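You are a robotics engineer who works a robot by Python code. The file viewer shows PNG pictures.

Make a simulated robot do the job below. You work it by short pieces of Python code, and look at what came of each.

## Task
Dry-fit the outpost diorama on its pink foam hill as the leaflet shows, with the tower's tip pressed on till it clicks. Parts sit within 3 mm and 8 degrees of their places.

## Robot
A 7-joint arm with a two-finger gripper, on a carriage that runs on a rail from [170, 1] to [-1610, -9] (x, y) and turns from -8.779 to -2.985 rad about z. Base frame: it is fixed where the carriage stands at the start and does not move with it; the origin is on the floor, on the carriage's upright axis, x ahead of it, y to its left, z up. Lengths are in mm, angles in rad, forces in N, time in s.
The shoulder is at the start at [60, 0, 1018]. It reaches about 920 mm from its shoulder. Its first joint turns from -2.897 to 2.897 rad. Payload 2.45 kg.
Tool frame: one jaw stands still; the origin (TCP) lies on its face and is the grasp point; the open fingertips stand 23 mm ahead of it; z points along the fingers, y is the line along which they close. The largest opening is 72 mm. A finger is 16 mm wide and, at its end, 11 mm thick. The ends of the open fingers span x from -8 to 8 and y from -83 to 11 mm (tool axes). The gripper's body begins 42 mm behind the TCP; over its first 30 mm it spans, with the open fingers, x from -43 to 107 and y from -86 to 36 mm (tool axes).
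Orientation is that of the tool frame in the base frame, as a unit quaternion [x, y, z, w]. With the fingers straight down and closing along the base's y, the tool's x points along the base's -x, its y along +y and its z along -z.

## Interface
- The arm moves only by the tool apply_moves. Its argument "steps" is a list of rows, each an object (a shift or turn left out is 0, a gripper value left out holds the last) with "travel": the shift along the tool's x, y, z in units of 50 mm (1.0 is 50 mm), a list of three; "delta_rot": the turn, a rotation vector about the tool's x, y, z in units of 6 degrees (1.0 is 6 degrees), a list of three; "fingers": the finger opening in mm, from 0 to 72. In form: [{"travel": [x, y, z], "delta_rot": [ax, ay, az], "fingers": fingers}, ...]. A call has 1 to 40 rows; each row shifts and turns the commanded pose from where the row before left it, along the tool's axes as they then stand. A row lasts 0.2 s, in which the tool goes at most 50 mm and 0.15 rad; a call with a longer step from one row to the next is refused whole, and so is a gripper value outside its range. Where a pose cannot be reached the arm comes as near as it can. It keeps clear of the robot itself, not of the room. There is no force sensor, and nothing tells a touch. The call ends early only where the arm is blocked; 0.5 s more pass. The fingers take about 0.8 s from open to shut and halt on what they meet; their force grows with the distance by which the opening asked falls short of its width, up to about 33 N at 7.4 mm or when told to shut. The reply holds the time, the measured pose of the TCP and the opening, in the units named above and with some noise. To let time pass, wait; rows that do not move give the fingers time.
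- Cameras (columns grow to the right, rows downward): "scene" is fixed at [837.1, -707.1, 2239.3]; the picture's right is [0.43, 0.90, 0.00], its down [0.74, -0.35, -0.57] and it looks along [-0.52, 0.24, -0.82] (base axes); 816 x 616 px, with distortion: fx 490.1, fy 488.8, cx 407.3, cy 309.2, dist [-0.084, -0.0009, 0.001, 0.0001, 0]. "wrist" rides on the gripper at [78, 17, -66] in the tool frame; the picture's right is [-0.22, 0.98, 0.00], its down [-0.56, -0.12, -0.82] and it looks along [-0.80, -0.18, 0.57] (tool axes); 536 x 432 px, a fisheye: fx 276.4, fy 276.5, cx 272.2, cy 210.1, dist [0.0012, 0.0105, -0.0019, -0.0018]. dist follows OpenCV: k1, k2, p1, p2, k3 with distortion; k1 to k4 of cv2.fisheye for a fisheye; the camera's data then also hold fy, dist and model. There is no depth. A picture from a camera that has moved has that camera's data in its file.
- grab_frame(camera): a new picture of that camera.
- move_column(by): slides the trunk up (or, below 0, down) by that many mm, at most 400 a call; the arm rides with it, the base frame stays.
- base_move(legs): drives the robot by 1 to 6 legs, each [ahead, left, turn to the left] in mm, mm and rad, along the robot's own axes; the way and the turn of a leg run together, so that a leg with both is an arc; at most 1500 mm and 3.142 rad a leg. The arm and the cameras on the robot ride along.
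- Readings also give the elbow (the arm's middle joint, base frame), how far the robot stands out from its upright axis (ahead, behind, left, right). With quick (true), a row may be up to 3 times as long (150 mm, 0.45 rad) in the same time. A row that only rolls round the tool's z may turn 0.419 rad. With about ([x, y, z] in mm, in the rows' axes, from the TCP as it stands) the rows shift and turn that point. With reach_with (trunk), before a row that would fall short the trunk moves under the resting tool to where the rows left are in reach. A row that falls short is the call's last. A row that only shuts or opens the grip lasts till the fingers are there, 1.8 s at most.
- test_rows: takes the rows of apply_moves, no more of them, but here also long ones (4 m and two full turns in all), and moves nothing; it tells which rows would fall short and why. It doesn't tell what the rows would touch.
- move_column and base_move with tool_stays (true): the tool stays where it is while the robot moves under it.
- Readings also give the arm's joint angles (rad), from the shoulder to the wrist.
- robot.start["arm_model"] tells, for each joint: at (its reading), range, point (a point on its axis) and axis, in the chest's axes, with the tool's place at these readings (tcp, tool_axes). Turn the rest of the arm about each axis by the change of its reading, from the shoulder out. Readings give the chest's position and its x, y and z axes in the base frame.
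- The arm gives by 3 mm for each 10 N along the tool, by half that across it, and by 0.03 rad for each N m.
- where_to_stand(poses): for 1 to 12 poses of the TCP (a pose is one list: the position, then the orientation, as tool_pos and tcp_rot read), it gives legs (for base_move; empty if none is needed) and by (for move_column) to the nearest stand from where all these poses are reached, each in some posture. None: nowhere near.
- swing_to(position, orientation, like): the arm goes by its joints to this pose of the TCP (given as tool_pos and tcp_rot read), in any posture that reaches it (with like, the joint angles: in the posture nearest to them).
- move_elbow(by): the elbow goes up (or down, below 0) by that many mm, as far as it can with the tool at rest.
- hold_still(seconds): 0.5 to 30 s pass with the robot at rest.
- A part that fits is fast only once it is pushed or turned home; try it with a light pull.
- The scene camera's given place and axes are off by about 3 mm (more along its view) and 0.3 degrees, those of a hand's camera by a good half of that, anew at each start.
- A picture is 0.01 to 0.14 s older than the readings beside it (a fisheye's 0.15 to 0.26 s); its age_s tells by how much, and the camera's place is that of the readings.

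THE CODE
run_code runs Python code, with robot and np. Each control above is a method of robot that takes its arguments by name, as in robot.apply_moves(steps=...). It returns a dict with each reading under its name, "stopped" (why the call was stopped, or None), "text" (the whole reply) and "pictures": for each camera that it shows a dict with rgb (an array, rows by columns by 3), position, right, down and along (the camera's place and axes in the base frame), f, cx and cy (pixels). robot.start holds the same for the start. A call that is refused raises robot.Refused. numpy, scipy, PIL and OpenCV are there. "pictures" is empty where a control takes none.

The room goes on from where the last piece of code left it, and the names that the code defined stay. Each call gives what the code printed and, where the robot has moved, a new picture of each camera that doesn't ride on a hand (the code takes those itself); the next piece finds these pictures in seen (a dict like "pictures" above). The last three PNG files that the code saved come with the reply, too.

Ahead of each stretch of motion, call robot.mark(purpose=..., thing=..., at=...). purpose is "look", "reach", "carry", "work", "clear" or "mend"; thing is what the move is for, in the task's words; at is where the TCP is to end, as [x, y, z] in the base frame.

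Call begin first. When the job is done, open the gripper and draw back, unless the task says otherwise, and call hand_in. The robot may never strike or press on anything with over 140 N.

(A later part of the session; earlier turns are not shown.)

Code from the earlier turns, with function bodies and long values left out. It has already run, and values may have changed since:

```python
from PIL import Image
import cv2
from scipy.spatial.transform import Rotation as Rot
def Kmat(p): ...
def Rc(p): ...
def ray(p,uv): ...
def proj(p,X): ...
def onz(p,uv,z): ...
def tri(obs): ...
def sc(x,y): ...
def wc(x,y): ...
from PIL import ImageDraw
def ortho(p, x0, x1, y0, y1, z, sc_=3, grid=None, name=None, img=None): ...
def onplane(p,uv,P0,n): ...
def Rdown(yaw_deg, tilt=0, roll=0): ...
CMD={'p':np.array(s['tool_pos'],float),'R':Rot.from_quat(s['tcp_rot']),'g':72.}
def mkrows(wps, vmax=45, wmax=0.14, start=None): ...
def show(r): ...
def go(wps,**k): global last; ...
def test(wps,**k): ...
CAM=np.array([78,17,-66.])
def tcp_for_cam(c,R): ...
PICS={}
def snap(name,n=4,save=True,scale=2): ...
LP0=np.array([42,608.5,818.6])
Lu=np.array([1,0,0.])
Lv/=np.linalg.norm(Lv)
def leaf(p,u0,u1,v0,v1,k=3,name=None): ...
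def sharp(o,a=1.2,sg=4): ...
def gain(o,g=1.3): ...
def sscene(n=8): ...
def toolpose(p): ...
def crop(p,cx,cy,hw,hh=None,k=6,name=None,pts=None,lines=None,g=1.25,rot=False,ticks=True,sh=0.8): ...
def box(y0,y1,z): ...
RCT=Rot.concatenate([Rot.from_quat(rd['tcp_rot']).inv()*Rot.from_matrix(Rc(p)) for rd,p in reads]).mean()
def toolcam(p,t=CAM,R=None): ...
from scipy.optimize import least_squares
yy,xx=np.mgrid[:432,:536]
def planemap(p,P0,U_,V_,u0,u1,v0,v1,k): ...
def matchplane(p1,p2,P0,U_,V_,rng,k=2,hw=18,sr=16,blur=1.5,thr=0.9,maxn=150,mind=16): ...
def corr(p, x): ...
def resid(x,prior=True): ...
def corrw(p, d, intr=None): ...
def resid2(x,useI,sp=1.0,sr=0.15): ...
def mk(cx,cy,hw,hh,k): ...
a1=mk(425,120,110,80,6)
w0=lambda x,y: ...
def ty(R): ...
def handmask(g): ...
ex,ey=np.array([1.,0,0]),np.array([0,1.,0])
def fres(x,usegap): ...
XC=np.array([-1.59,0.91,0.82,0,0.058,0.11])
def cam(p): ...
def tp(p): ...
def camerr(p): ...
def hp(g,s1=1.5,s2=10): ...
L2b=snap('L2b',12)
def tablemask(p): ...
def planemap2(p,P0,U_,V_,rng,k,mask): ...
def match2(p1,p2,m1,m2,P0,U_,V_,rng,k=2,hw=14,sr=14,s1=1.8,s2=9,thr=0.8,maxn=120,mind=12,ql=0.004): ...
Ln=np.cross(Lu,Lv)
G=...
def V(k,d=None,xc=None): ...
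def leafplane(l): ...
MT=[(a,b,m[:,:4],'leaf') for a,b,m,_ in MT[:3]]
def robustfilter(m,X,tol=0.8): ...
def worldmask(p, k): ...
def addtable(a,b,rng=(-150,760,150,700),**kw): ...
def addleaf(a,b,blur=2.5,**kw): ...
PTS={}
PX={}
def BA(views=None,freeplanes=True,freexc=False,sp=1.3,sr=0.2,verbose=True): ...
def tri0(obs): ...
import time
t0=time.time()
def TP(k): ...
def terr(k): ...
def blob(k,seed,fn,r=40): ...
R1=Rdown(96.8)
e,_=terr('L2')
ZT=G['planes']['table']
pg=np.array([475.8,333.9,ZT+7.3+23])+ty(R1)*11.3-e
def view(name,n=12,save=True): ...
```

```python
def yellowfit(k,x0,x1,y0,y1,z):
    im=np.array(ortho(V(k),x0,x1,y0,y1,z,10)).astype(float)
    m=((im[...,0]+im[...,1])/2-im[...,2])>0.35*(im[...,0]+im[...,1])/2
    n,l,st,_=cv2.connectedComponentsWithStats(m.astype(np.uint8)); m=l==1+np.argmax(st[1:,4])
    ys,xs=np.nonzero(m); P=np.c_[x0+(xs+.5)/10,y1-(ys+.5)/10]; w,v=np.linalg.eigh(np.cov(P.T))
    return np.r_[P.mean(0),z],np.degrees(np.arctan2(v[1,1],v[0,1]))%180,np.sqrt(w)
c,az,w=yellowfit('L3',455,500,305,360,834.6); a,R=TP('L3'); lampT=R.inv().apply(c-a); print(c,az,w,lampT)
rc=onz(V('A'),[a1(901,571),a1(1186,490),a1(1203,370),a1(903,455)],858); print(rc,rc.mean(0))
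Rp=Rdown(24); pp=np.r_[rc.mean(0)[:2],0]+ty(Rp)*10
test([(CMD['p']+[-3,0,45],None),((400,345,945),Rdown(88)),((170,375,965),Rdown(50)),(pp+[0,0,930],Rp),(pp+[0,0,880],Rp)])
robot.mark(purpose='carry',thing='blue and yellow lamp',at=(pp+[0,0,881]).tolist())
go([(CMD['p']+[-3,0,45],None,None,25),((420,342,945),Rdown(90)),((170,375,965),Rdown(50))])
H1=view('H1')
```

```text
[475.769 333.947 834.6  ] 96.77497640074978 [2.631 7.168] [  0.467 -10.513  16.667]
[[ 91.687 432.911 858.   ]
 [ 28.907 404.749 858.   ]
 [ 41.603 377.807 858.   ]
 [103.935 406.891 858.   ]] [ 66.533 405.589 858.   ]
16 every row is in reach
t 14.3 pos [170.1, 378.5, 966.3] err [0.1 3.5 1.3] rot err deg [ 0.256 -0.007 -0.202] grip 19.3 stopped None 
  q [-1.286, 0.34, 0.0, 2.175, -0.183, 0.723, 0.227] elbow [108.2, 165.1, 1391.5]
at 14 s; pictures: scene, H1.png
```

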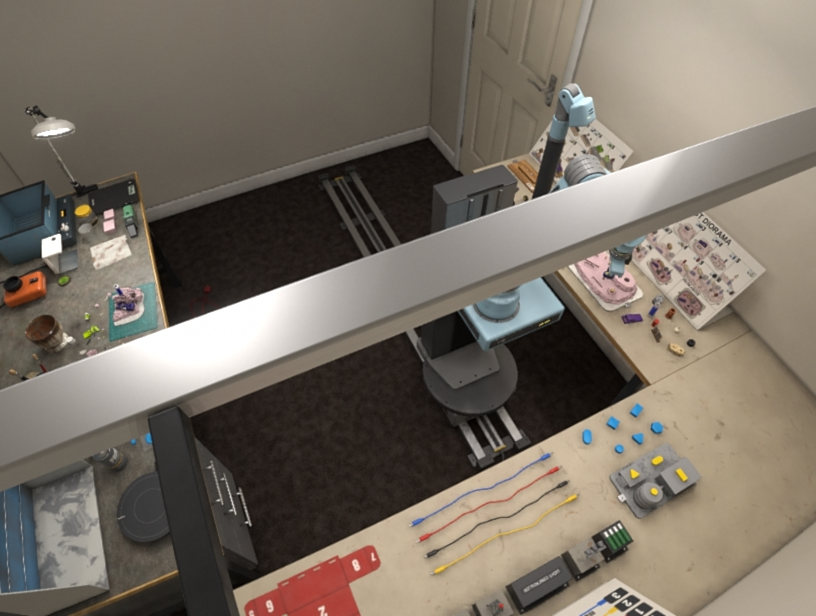

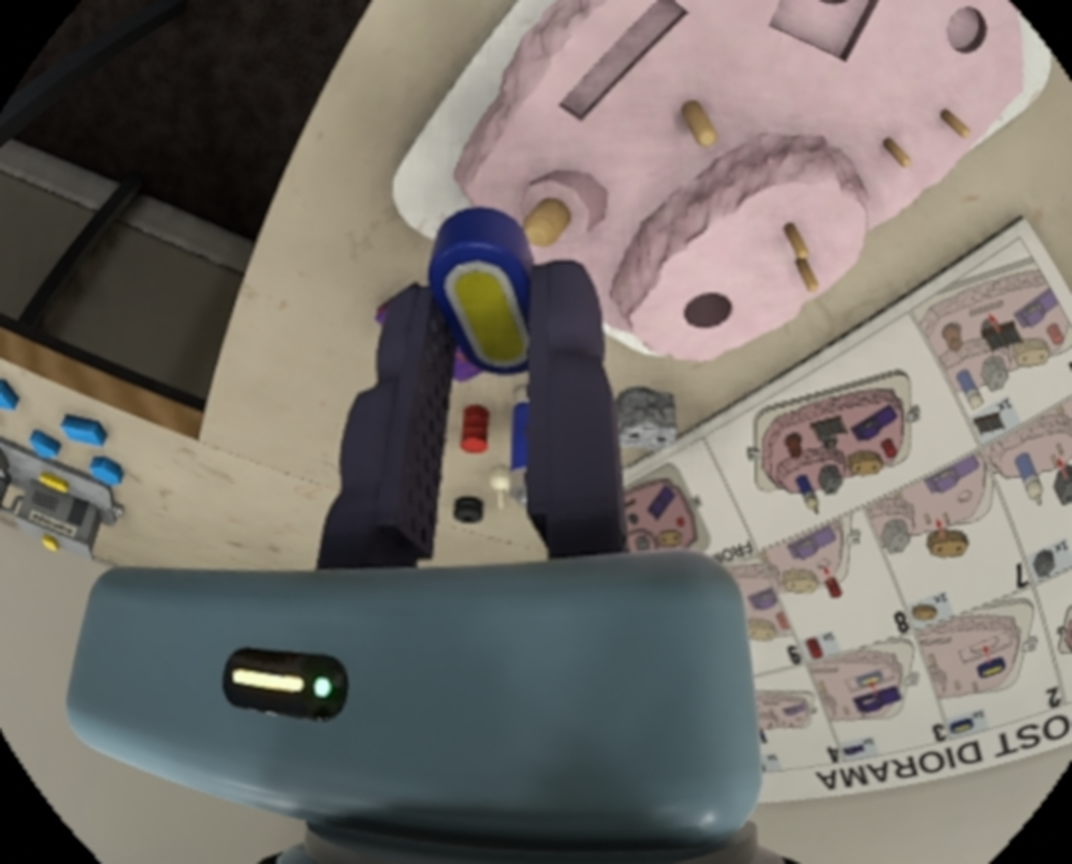

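```python
def heldmask(k,poly):
    cv2.fillPoly(PICS[k]['mask'],[np.array(poly,np.int32)],0)
LM=[[208,98],[270,98],[275,200],[205,200]]
heldmask('H1',LM); heldmask('L3',LM)
go([(pp+[0,0,945],Rp)],vmax=40)
H2=view('H2'); heldmask('H2',LM)
for k in('H1','H2'):
    addleaf(k,'B',2.5); addleaf(k,'C',2.5); addtable('A',k,sr=18); addtable('L1',k,sr=18)
addleaf('H2','H1',2.5); addtable('H1','H2',sr=18)
BA(['H1','H2'],freeplanes=False); print(terr('H1'),terr('H2'))
```

```text
t 15.5 pos [62.7, 416.1, 946.8] err [0.234 1.375 1.8  ] rot err deg [ 0.136 -0.088  0.013] grip 19.3 stopped None 
  q [-1.632, 0.421, -0.082, 2.121, -0.124, 0.698, 0.911] elbow [51.4, 197.9, 1374.8]
leaf H1 B 52 52 [-0.814 -0.865]
leaf H1 C 100 100 [-0.74  -0.709]
table A H1 23 16 [-3.724 -1.35 ]
table L1 H1 13 10 [-4.582 -1.421]
leaf H2 B 76 76 [-2.998 -0.891]
leaf H2 C 90 90 [-2.409 -0.92 ]
table A H2 8 0 
table L1 H2 3 0 
leaf H2 H1 132 132 [-1.828 -0.364]
table H1 H2 10 0 
planes {'table': (np.float64(820.34), np.float64(0.0)), 't1': (np.float64(858.0), np.float64(0.0)), 't2': (np.float64(878.0), np.float64(0.0))} leaf [-1.738  0.466  6.317] xc [-1.59   0.91   0.82  -0.     0.058  0.11 ]
H1 [ 0.293 -0.432 -1.858  0.044 -0.521  0.306]
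H2 [-0.137 -0.212 -2.252  0.007 -0.233  0.315]
[('H1', 'B', 'leaf', 52, 0.15), ('H1', 'C', 'leaf', 100, 0.12), ('A', 'H1', 'table', 16, 0.24), ('L1', 'H1', 'table', 10, 0.29), ('H2', 'B', 'leaf', 76, 0.14), ('H2', 'C', 'leaf', 90, 0.1), ('H2', 'H1', 'leaf', 132, 0.06)]
(array([1.695, 2.732, 1.095]), array([ 0.276, -0.381,  0.113])) (array([1.345, 0.904, 0.63 ]), array([ 0.145, -0.326,  0.354]))
at 15 s; pictures: scene, H2.png
```

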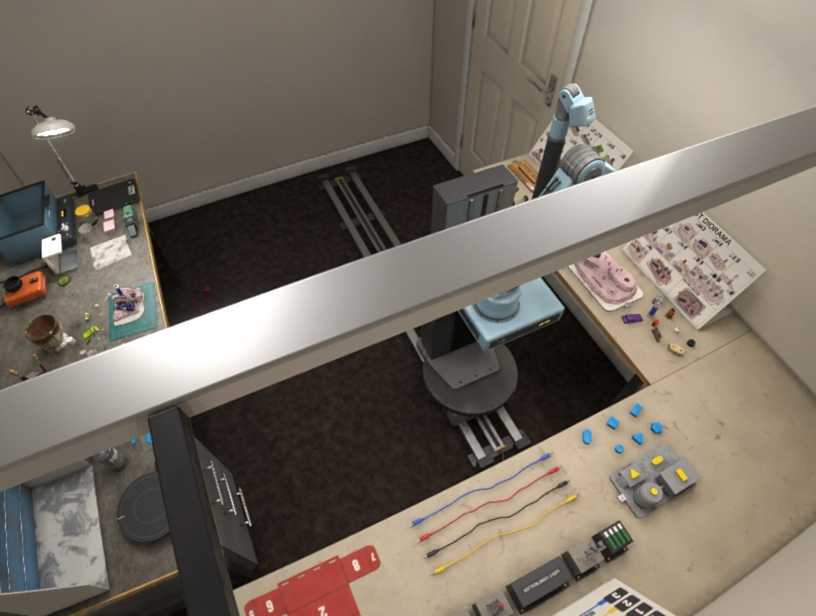

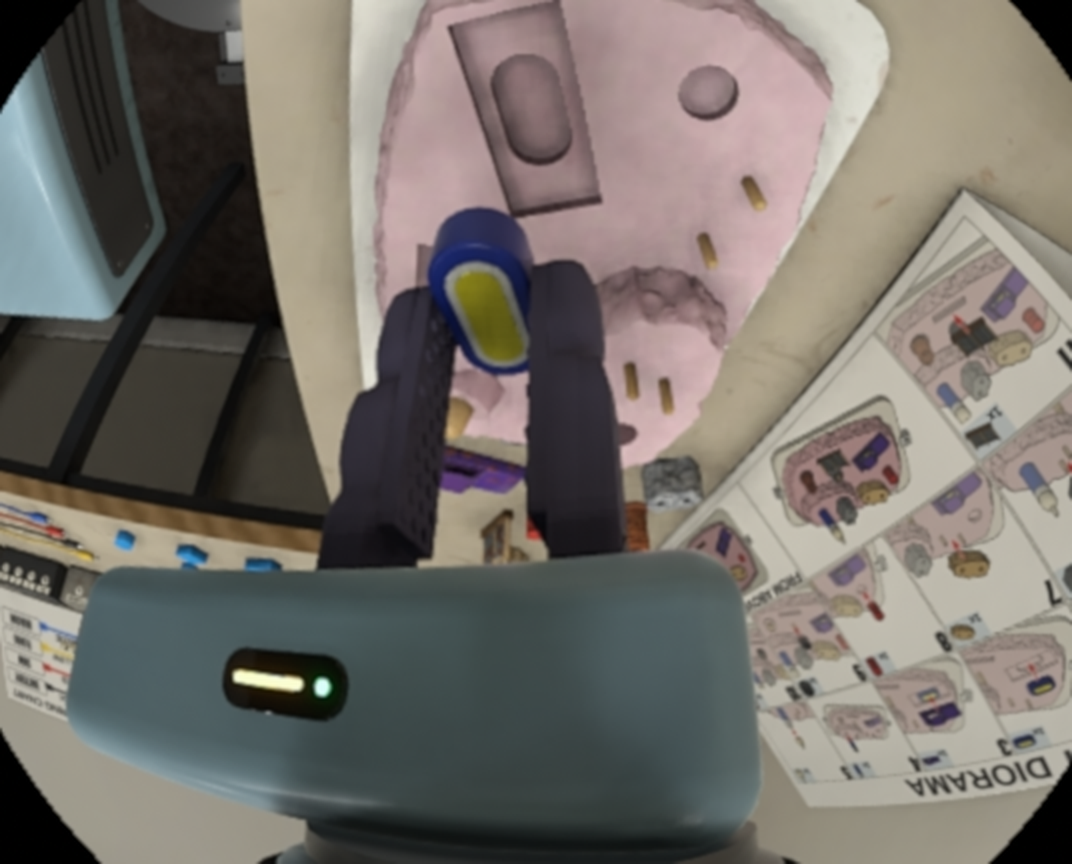

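```python
crop(H1,385,95,135,95,5,'c1.png',g=1.1); crop(H2,310,110,105,110,5,'c2.png',g=1.15)
h1=mk(385,95,135,95,5);h2=mk(310,110,105,110,5)
```

```text
at 15 s; pictures: c1.png, c2.png
```

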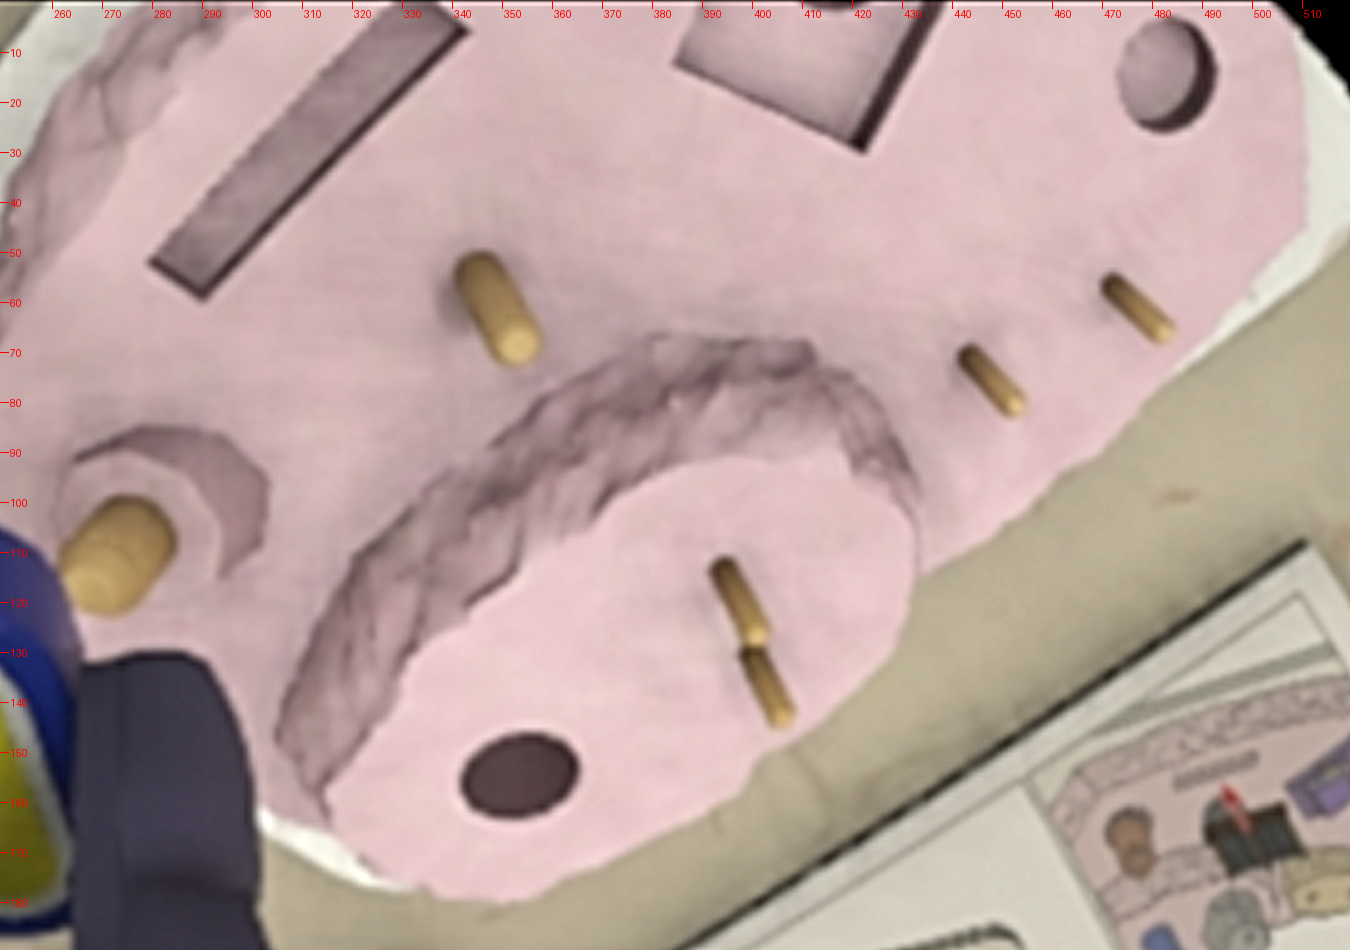

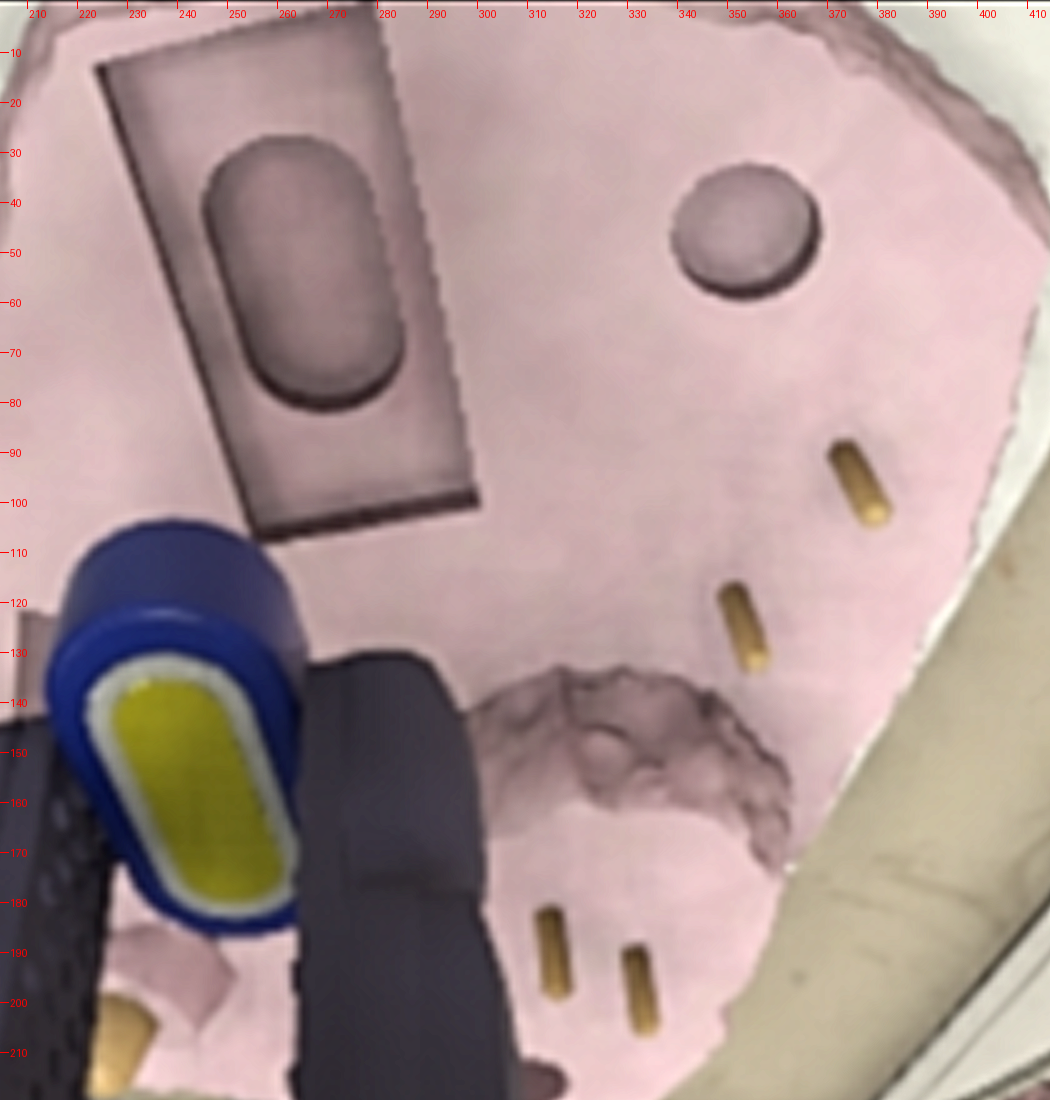

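```python
def pegmid(k,uv,r=16):
    p=PICS[k]; K=6; x0,y0=int(uv[0])-r,int(uv[1])-r
    M=np.array([[1/K,0,x0],[0,1/K,y0]]); f=cv2.warpAffine(p['rgb'].astype(np.float32),M,(2*r*K,2*r*K),flags=cv2.INTER_CUBIC|cv2.WARP_INVERSE_MAP,borderMode=cv2.BORDER_REPLICATE)
    B_=f[...,2]; bg=np.median(B_); ye=(f[...,1]-f[...,2])/(f[...,1]+10)
    m=((ye>0.10)&(B_<bg*0.8)).astype(np.uint8); m=cv2.morphologyEx(m,cv2.MORPH_CLOSE,np.ones((7,7),np.uint8))
    n,l=cv2.connectedComponents(m); i=l[int((uv[1]-y0)*K),int((uv[0]-x0)*K)]; ys,xs=np.nonzero(l==i)
    P=np.c_[x0+xs/K,y0+ys/K]; w,v=np.linalg.eigh(np.cov(P.T)); t=(P-P.mean(0))@v[:,1]
    return P.mean(0)+v[:,1]*(t.max()+t.min())/2
PTS.update({
 'rc1':{'A':a1(901,571),'H1':h1(865,155),'H2':h2(481,506)},
 'rc2':{'A':a1(1186,490),'H2':h2(377,-3)},
 'rc3':{'A':a1(1203,370),'H2':h2(94,64)},
 'rc4':{'A':a1(903,453),'H1':h1(671,63),'H2':h2(257,546)},
 'sl1':{'A':a1(616,307),'H1':h1(205,301)},
 'sl2':{'A':a1(879,340),'H1':h1(471,32)},
 'sl4':{'A':a1(627,258),'H1':h1(146,262)},
 'bh':{'A':a1(1029,662),'H1':h1(1166,74),'H2':h2(746,231)},
 'th':{'A':a1(409,771.5),'H1':h1(519.5,775.5)},
 'pT':{'A':pegmid('A',a1(743,488)),'H1':pegmid('H1',h1(498,308))},
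 'pa1':{'A':pegmid('A',a1(908,763)),'H1':pegmid('H1',h1(1137,307)),'H2':pegmid('H2',h2(860,481))},
 'pa2':{'A':pegmid('A',a1(818,742)),'H1':pegmid('H1',h1(992,380)),'H2':pegmid('H2',h2(744,626))},
 'pg1':{'A':pegmid('A',a1(672,768)),'H1':h1(740,601),'H2':pegmid('H2',h2(554,952))},
 'pg2':{'A':pegmid('A',a1(614,830)),'H1':h1(767,686),'H2':pegmid('H2',h2(641,990))},
})
del PTS['rc2']['H2']
t0=time.time();BA(freexc=True);print(time.time()-t0)
for n,o in PTS.items():
    if n in PX: print(n,PX[n],tri([(V(k),uv) for k,uv in o.items()])[1])
for k in G['d']: print(k,*terr(k))
```

```text
planes {'table': (np.float64(820.94), np.float64(1.23)), 't1': (np.float64(858.0), np.float64(20.0)), 't2': (np.float64(878.0), np.float64(20.0))} leaf [-1.763  0.273  6.328] xc [-1.737  1.055  0.637 -0.209 -0.062  0.18 ]
A [-0.084  0.319  1.125 -0.238  0.068 -0.46 ]
B [-0.148 -1.017  1.125 -0.186 -0.037  0.007]
C [-0.817 -0.075 -0.064  0.116  0.162 -0.034]
L1 [ 1.284  1.023 -0.617  0.214  0.093 -0.062]
L2 [ 0.516 -0.854  0.638 -0.036 -0.055 -0.159]
L3 [-0.658  0.067  0.547 -0.023 -0.042  0.025]
H1 [ 0.158 -0.12  -1.485  0.051 -0.363  0.274]
H2 [-0.25   0.657 -1.27  -0.007 -0.048  0.296]
[('B', 'C', 'leaf', 48, 0.17), ('A', 'B', 'leaf', 44, 0.09), ('A', 'C', 'leaf', 71, 0.14), ('L1', 'L2', 'table', 63, 0.15), ('A', 'L1', 'table', 42, 0.2), ('A', 'L2', 'table', 44, 0.2), ('L1', 'C', 'leaf', 116, 0.08), ('L2', 'L1', 'leaf', 121, 0.04), ('L2', 'B', 'leaf', 62, 0.12), ('L1', 'A', 'leaf', 85, 0.1), ('L2', 'L3', 'table', 60, 0.23), ('L1', 'L3', 'table', 48, 0.18), ('L3', 'L2', 'leaf', 111, 0.06), ('H1', 'B', 'leaf', 52, 0.14), ('H1', 'C', 'leaf', 100, 0.08), ('A', 'H1', 'table', 16, 0.22), ('L1', 'H1', 'table', 10, 0.25), ('H2', 'B', 'leaf', 76, 0.14), ('H2', 'C', 'leaf', 90, 0.08), ('H2', 'H1', 'leaf',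 132, 0.06)]
25.760377168655396
rc1 [ 83.793 441.45  850.121] [array([-0.27,  0.48]), array([-0.09, -0.72]), array([-0.31, -0.02])]
rc3 [ 31.613 383.497 850.082] [array([-0.01,  0.01]), array([-0.02, -0.01])]
rc4 [ 96.841 412.956 850.015] [array([-0.11, -0.17]), array([0.5, 0.1]), array([-0.21,  0.11])]
sl1 [165.765 390.985 849.685] [array([-0.08,  0.26]), array([-0.23, -0.31])]
sl2 [113.078 390.37  850.777] [array([-0.15,  0.4 ]), array([-0.41, -0.59])]
sl4 [166.231 381.378 849.461] [array([ 0.05, -0.15]), array([0.14, 0.18])]
bh [ 35.603 462.019 850.   ] [array([-0.11,  0.04]), array([ 0.15, -0.22]), array([-0.08,  0.12])]
th [189.173 476.689 871.865] [array([ 0.01, -0.07]), array([0.05, 0.08])]
pT [137.601 416.712 861.455] [array([-0.04,  0.15]), array([-0.13, -0.2 ])]
pa1 [ 61.83  487.117 858.042] [array([-0.01,  0.03]), array([-0.02, -0.06]), array([0.  , 0.02])]
pa2 [ 89.095 481.336 858.119] [array([-0.01, -0.07]), array([ 0.06, -0.06]), array([0.07, 0.13])]
pg1 [140.187 467.082 880.065] [array([ 0.01, -0.11]), array([ 0.01, -0.04]), array([0.12, 0.15])]
pg2 [146.261 484.    880.432] [array([-0.01, -0.33]), array([0.19, 0.06]), array([0.17, 0.3 ])]
A [-0.562 -0.091  1.167] [-0.41  -0.1   -0.445]
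B [0.463 1.504 1.851] [-0.27  -0.018 -0.116]
C [-0.049 -0.238  0.997] [ 0.162  0.269 -0.06 ]
L1 [0.445 2.362 0.672] [ 0.283 -0.025  0.014]
L2 [-0.669  0.36   0.498] [ 0.107 -0.059 -0.126]
L3 [0.027 0.936 1.137] [ 0.064 -0.007 -0.04 ]
H1 [1.41  3.016 1.298] [ 0.283 -0.222  0.081]
H2 [1.028 1.729 1.358] [ 0.13  -0.141  0.335]
at 15 s; pictures: none, as the robot has not moved
```

```python
G['planes']['t1']=850.;G['planes']['t2']=871.9
def rortho(p,c,az,z,hw,hh,k=10,grid=5,g=1.15,lines=None,sh=0.6):
    # top view centred on c, picture right = azimuth az
    u=np.array([np.cos(np.radians(az)),np.sin(np.radians(az)),0]);v=np.array([-u[1],u[0],0])
    us=(np.arange(2*hw*k)+.5)/k-hw; vs=hh-(np.arange(2*hh*k)+.5)/k; U,W=np.meshgrid(us,vs)
    X=np.array([c[0],c[1],z])+U.reshape(-1,1)*u+W.reshape(-1,1)*v
    uv=proj(p,X).astype(np.float32).reshape(U.shape+(2,))
    im=Image.fromarray(gain(sharp(cv2.remap(p['rgb'],uv[...,0],uv[...,1],cv2.INTER_CUBIC),sh,k*.6),g)); d=ImageDraw.Draw(im,'RGBA')
    if grid:
        for x in np.arange(-(hw//grid)*grid,hw,grid): d.line([((x+hw)*k,0),((x+hw)*k,2*hh*k)],fill=(0,255,255,110 if x==0 else 45)); d.text(((x+hw)*k+2,2),str(x),fill=(255,0,0,255))
        for y in np.arange(-(hh//grid)*grid,hh,grid): d.line([(0,(hh-y)*k),(2*hw*k,(hh-y)*k)],fill=(0,255,255,110 if y==0 else 45)); d.text((2,(hh-y)*k+2),str(y),fill=(255,0,0,255))
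    for L in lines or []: d.line([((a+hw)*k,(hh-b)*k) for a,b in L],fill=(0,255,0,200))
    return np.array(im)
cr=(PX['rc1']+PX['rc3'])/2; azr=np.degrees(np.arctan2(*(PX['rc4']-PX['rc3'])[[1,0]])); print(cr,azr,np.linalg.norm(PX['rc4']-PX['rc3']),np.linalg.norm(PX['rc4']-PX['rc1']))
Image.fromarray(np.vstack([np.hstack([rortho(V(k),cr,azr,z,42,22,8) for k in('A','H2')]) for z in(850,846,842)])).save('t.png')
print(V('A')['position'],V('H2')['position'])
```

```text
[ 57.703 412.474 850.102] 24.305584171355566 71.5718308677737 31.339377720900124
[ 297.377  266.944 1071.08 ] [ -13.592  401.329 1011.498]
at 15 s; pictures: t.png
```

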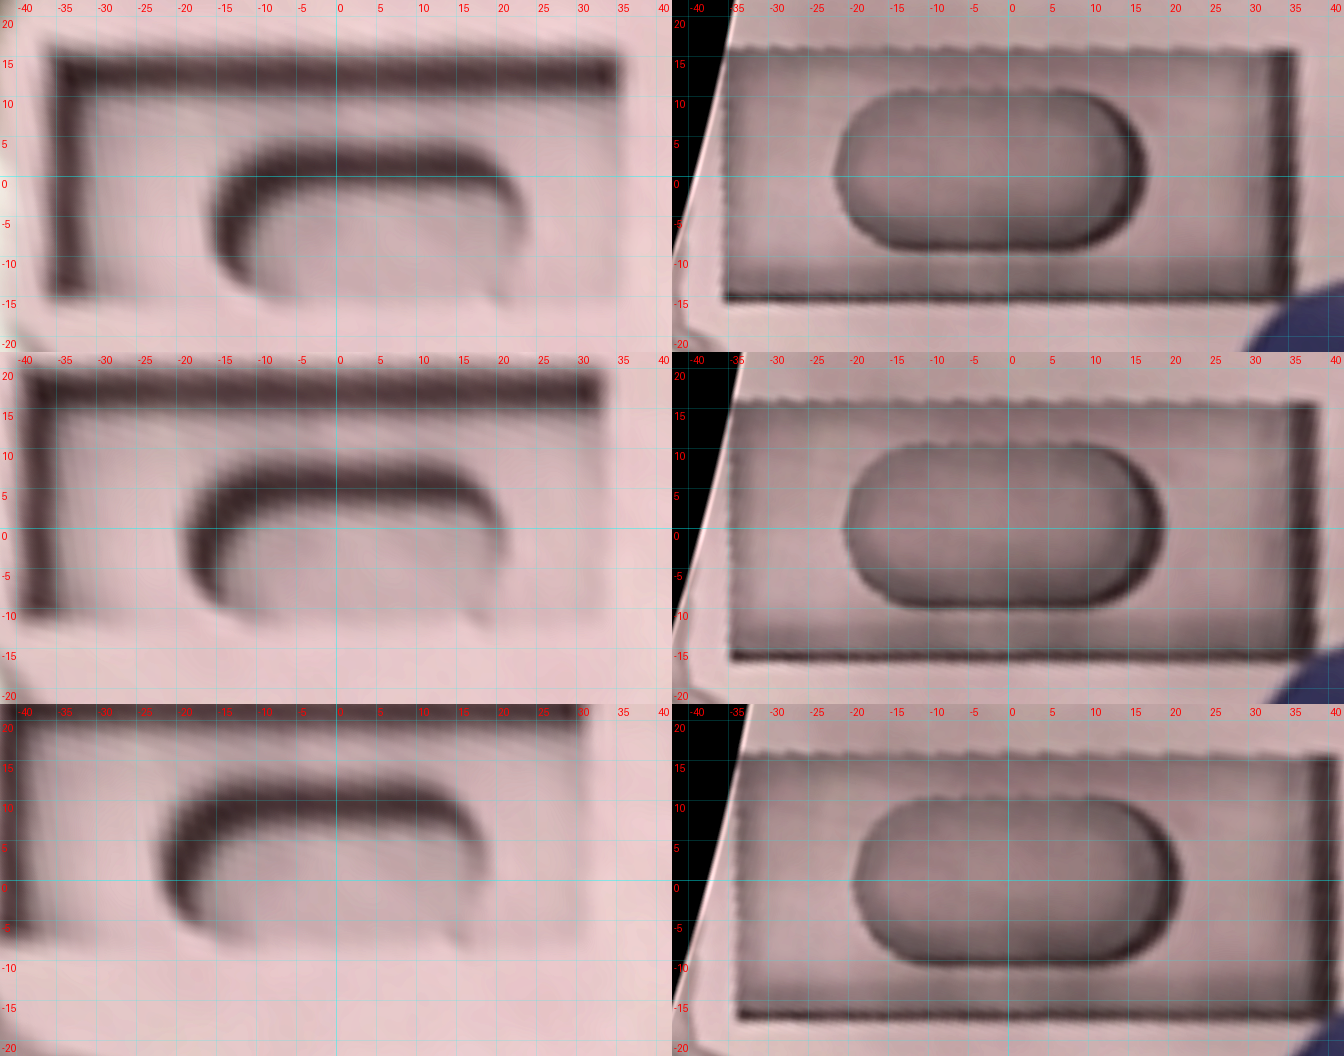

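```python
c,az,w=yellowfit('L3',455,500,305,360,834.9); a,R=TP('L3'); lampT=R.inv().apply(c-a); print(lampT,az,np.degrees(np.arctan2(*R.apply([-1,0,0])[[1,0]])), 'bottom in tool z',a[2]-G['planes']['table'])
for k in('L3','H1','H2'):
    q=toolcam(PICS[k],CAM+G['xc'][:3],RCT*Rot.from_rotvec(np.radians(G['xc'][3:])))
    f=PICS[k]['rgb'].astype(float); m=(((f[...,0]+f[...,1])/2-f[...,2])>0.5*(f[...,0]+f[...,1])/2)[120:190,215:268]; ys,xs=np.nonzero(m); print(k,xs.mean(),ys.mean(),len(xs))
def uvec(az): return np.array([np.cos(np.radians(az)),np.sin(np.radians(az)),0])
ov=cr+uvec(azr)*-0.2; ov[2]=0
Rp=Rdown(24.1)
def tcp_for(target,ptool,R): return np.array(target,float)-R.apply(ptool)
lampB=lampT+[0,0,14.0]
tgt=tcp_for(ov+[0,0,857],lampB,Rp)-np.array([.6,.9,1.]); print(tgt)
go([(tgt,Rp)],vmax=30)
H3=view('H3'); heldmask('H3',LM)
def visible(k,X,r=10):
    uv=proj(V(k),X)[0]; 
    if not(r<uv[0]<536-r and r<uv[1]<432-r): return None
    return uv if PICS[k]['mask'][int(uv[1])-r:int(uv[1])+r,int(uv[0])-r:int(uv[0])+r].min()>0 else None
def loc(k,leafs=('B','C'),tables=('A',),pegs=()):
    for b in leafs: addleaf(k,b,2.5)
    for b in tables: addtable(b,k,sr=14)
    BA([k],freeplanes=False,verbose=False)
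    for n in pegs:
        uv=visible(k,PX[n])
        if uv is not None:
            try:
                o=pegmid(k,uv,20); print(n,o-uv)
                if np.linalg.norm(o-uv)<2.5: PTS[n][k]=o
            except Exception as ex_: print(n,ex_)
    BA([k],freeplanes=False); print('true-cmd',*terr(k))
loc('H3',('B','C','H2'),('A','H2'),('pa1','pa2','pg1','pg2'))
def stad(L,W): 
    t=np.radians(np.arange(-90,91,10)); a=np.c_[(L-W)/2+W/2*np.cos(t),W/2*np.sin(t)]; return np.vstack([a,-a,a[:1]])
def rect(L,W): return np.array([[L,W],[-L,W],[-L,-W],[L,-W],[L,W]])/2
Image.fromarray(np.vstack([rortho(V('H3'),cr,azr,850,42,22,12,lines=[rect(71.3,31.5)]),rortho(V('H3'),cr,azr,845,42,22,12,lines=[stad(40.5,21.2)])])).save('t.png')
```

```text
[ -0.148 -10.722  16.441] 96.54305406095956 96.75993438459732 bottom in tool z 30.396654032804577
L3 29.07657142857143 37.4 875
H1 29.186152099886492 37.4472190692395 881
H2 29.182539682539684 37.40136054421769 882
[ 52.407 421.219 886.441]
t 16.4 pos [50.2, 422.0, 887.8] err [-2.207  0.781  1.359] rot err deg [ 0.136 -0.088  0.138] grip 19.3 stopped None 
  q [-1.642, 0.552, -0.061, 2.136, -0.061, 0.525, 0.969] elbow [46.2, 244.1, 1343.7]
leaf H3 B 69 69 [-2.552 -0.946]
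leaf H3 C 83 83 [-1.607 -0.474]
leaf H3 H2 147 147 [-2.351 -0.834]
table A H3 10 0 
table H2 H3 32 20 [-0.06  -0.537]
pa1 [ 0.041 -0.438]
pa2 [-0.017  0.205]
planes {'table': (np.float64(820.94), np.float64(0.0)), 't1': (np.float64(850.0), np.float64(0.0)), 't2': (np.float64(871.9), np.float64(0.0))} leaf [-1.763  0.273  6.328] xc [-1.737  1.055  0.637 -0.209 -0.062  0.18 ]
H3 [ 0.76   1.211 -0.204 -0.205 -0.08   0.166]
[('H3', 'B', 'leaf', 69, 0.14), ('H3', 'C', 'leaf', 83, 0.07), ('H3', 'H2', 'leaf', 147, 0.05), ('H2', 'H3', 'table', 20, 0.31)]
true-cmd [-0.501  2.622  1.958] [ 0.056 -0.061  0.245]
at 16 s; pictures: scene, H3.png, t.png
```

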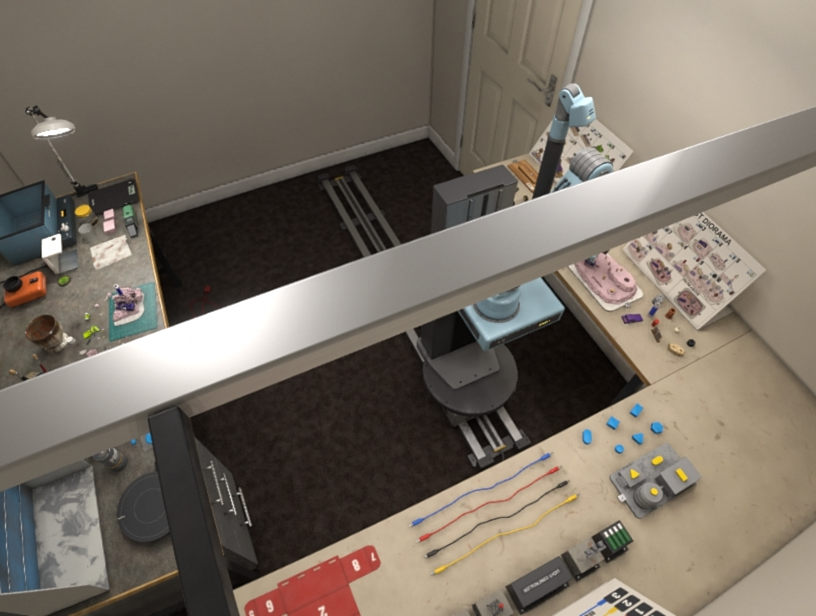

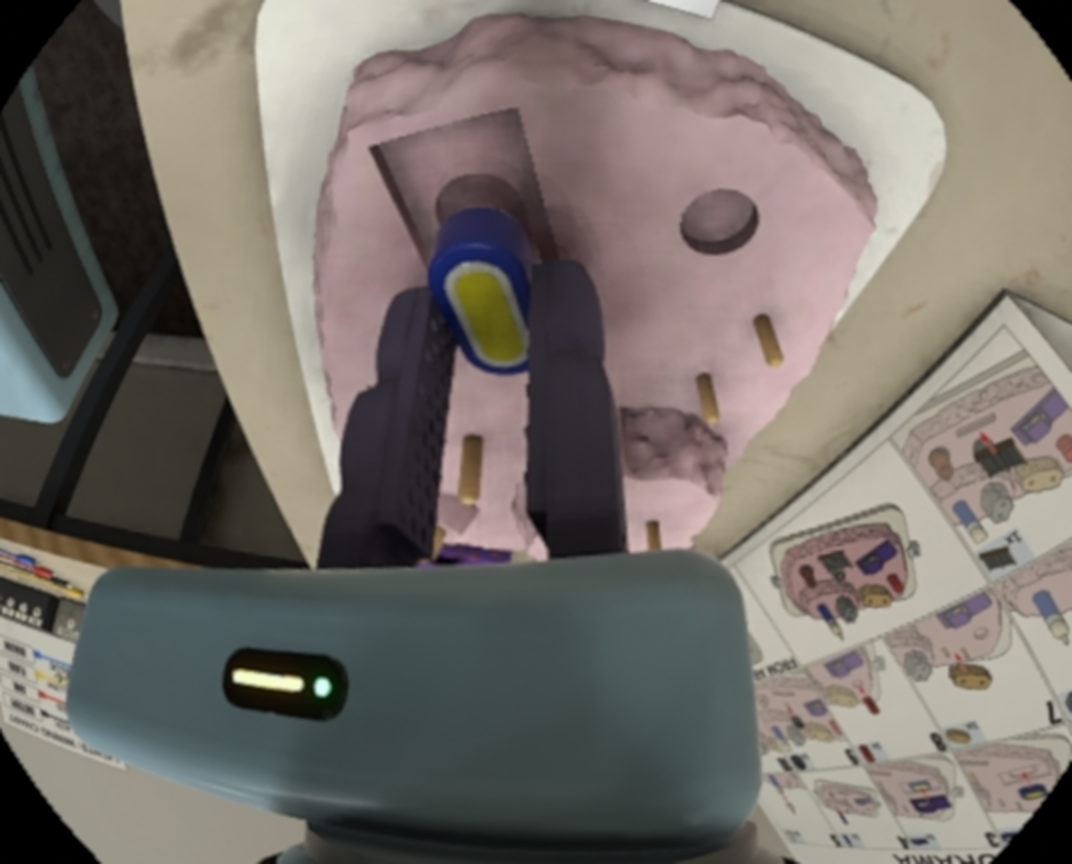

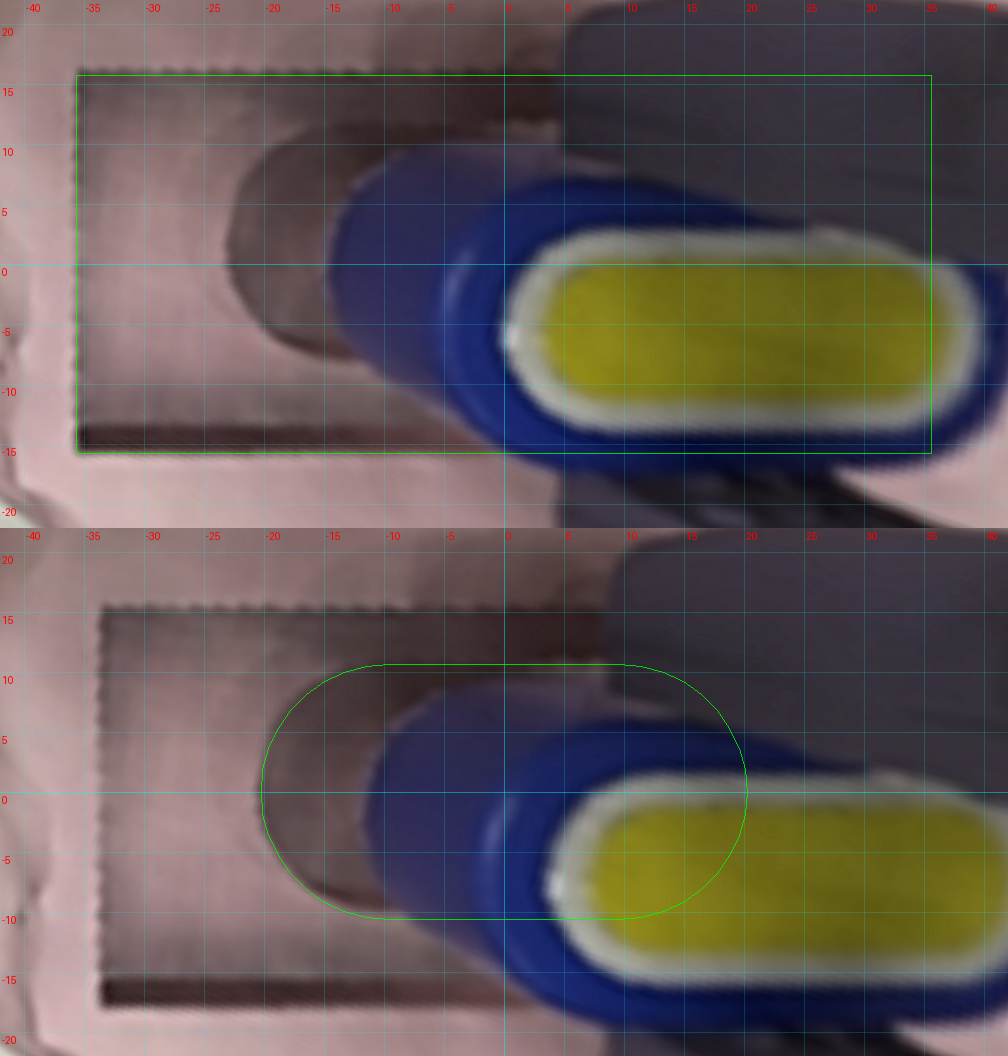

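```python
def where(k,ptool):
    a,R=TP(k); return a+R.apply(ptool)
def yawof(R): return np.degrees(np.arctan2(*R.apply([-1,0,0])[[1,0]]))
def servo(k,ptool,target,Rt=None):
    # command that brings the tool point ptool to target, given the solved pose of view k
    a,R=TP(k); c=PICS[k]['cmd']; E=R*c['R'].inv(); e=a-c['p']
    if Rt is None: Rt=R
    return np.array(target,float)-Rt.apply(ptool)-e, E.inv()*Rt
print(where('H3',lampB)-ov)
p,R=servo('H3',lampB,ov+uvec(azr)*-.2+[0,0,848.5],Rdown(24.5))
go([(p,R)],vmax=6)
H4=view('H4'); heldmask('H4',LM); loc('H4',('B','H3'),('H3',),('pa1','pa2')); print(where('H4',lampB)-ov,yawof(TP('H4')[1]))
```

```text
[ -1.027   1.771 857.953]
t 17.0 pos [53.4, 421.8, 877.4] err [0.142 2.418 0.417] rot err deg [ 0.192 -0.149 -0.017] grip 19.3 stopped None 
  q [-1.635, 0.572, -0.058, 2.143, -0.051, 0.494, 0.97] elbow [47.2, 251.1, 1340.1]
leaf H4 B 61 61 [-1.493  2.77 ]
leaf H4 H3 133 133 [-1.368  2.78 ]
table H3 H4 23 21 [-2.07  -3.132]
pa1 [-0.34  -0.359]
pa2 [-0.153  0.117]
planes {'table': (np.float64(820.94), np.float64(0.0)), 't1': (np.float64(850.0), np.float64(0.0)), 't2': (np.float64(871.9), np.float64(0.0))} leaf [-1.763  0.273  6.328] xc [-1.737  1.055  0.637 -0.209 -0.062  0.18 ]
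H4 [-0.043  1.277  2.615 -0.07  -0.031  0.162]
[('H4', 'B', 'leaf', 61, 0.15), ('H4', 'H3', 'leaf', 133, 0.06), ('H3', 'H4', 'table', 21, 0.36)]
true-cmd [-0.293  3.026  3.589] [ 0.182 -0.074  0.033]
[ -0.003   0.372 850.111] 24.288028316740142
at 17 s; pictures: scene, H4.png
```

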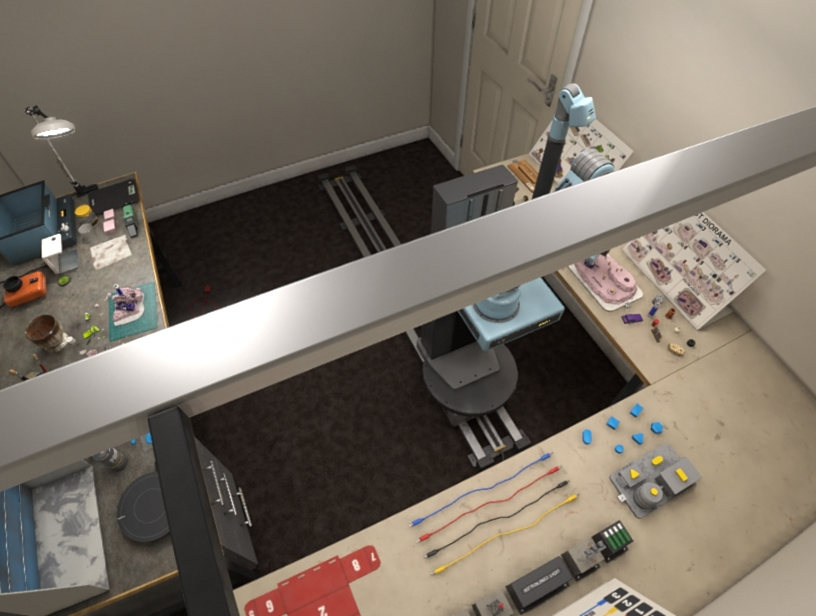

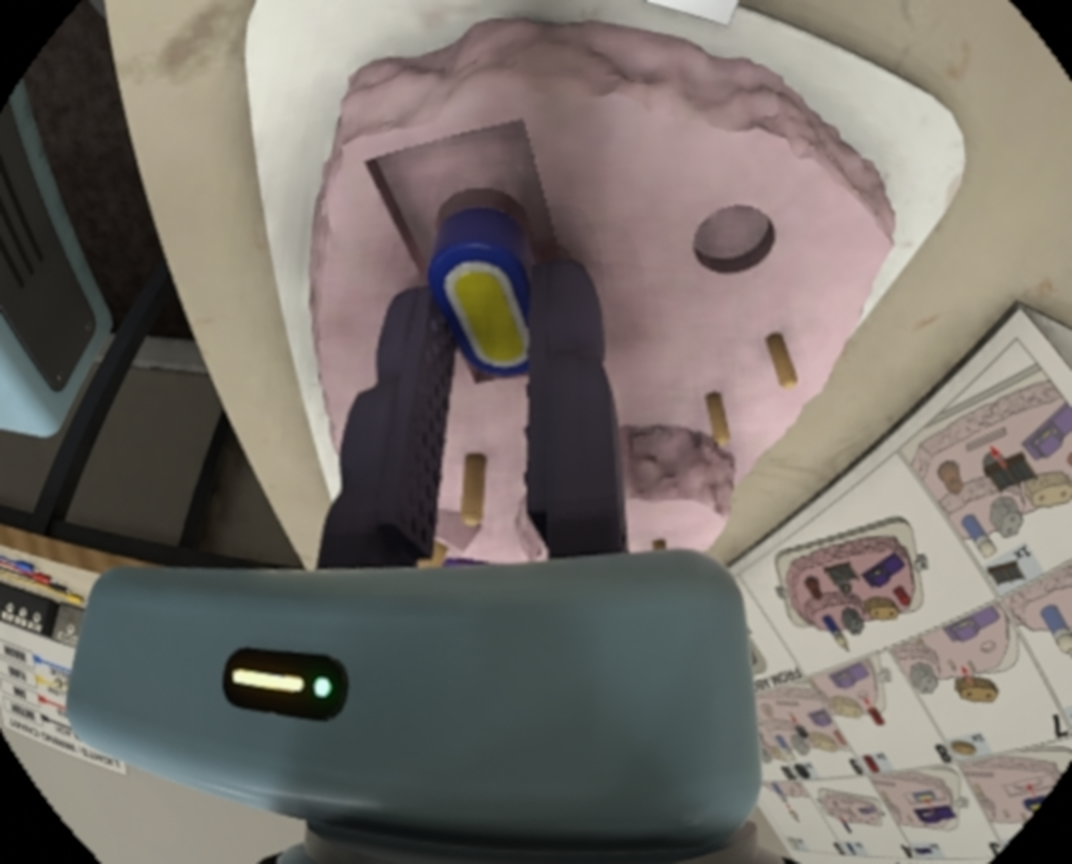

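```python
p,R=servo('H4',lampB,ov+uvec(azr)*-.1+[0,0,842.7])
go([(p,None)],vmax=4)
H5=view('H5'); heldmask('H5',LM); loc('H5',('B','H4'),('H4',),('pa1','pa2')); print(where('H5',lampB)-ov,yawof(TP('H5')[1]))
f=H5['rgb'].astype(float); m=(((f[...,0]+f[...,1])/2-f[...,2])>0.5*(f[...,0]+f[...,1])/2)[120:190,215:268]; ys,xs=np.nonzero(m); print(xs.mean(),ys.mean(),len(xs))
crop(H5,245,125,70,75,7,'c1.png',g=1.5);
```

```text
t 17.6 pos [53.2, 420.7, 873.3] err [0.031 1.73  3.728] rot err deg [ 0.192 -0.149 -0.017] grip 19.3 stopped None 
  q [-1.634, 0.586, -0.056, 2.143, -0.045, 0.478, 0.974] elbow [47.8, 258.4, 1334.0]
leaf H5 B 59 59 [-1.339  2.441]
leaf H5 H4 126 124 [-1.237  2.44 ]
table H4 H5 29 13 [-1.5   -2.692]
pa1 [-0.261 -0.212]
pa2 [-0.177  0.13 ]
planes {'table': (np.float64(820.94), np.float64(0.0)), 't1': (np.float64(850.0), np.float64(0.0)), 't2': (np.float64(871.9), np.float64(0.0))} leaf [-1.763  0.273  6.328] xc [-1.737  1.055  0.637 -0.209 -0.062  0.18 ]
H5 [-0.143  0.931  1.496  0.065 -0.074  0.155]
[('H5', 'B', 'leaf', 59, 0.15), ('H5', 'H4', 'leaf', 124, 0.03), ('H4', 'H5', 'table', 13, 0.32)]
true-cmd [0.409 3.28  4.888] [ 0.182 -0.084  0.025]
[  0.614   0.212 843.999] 24.279869798248352
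29.190692395005676 37.416572077185016 881
at 18 s; pictures: scene, H5.png, c1.png
```

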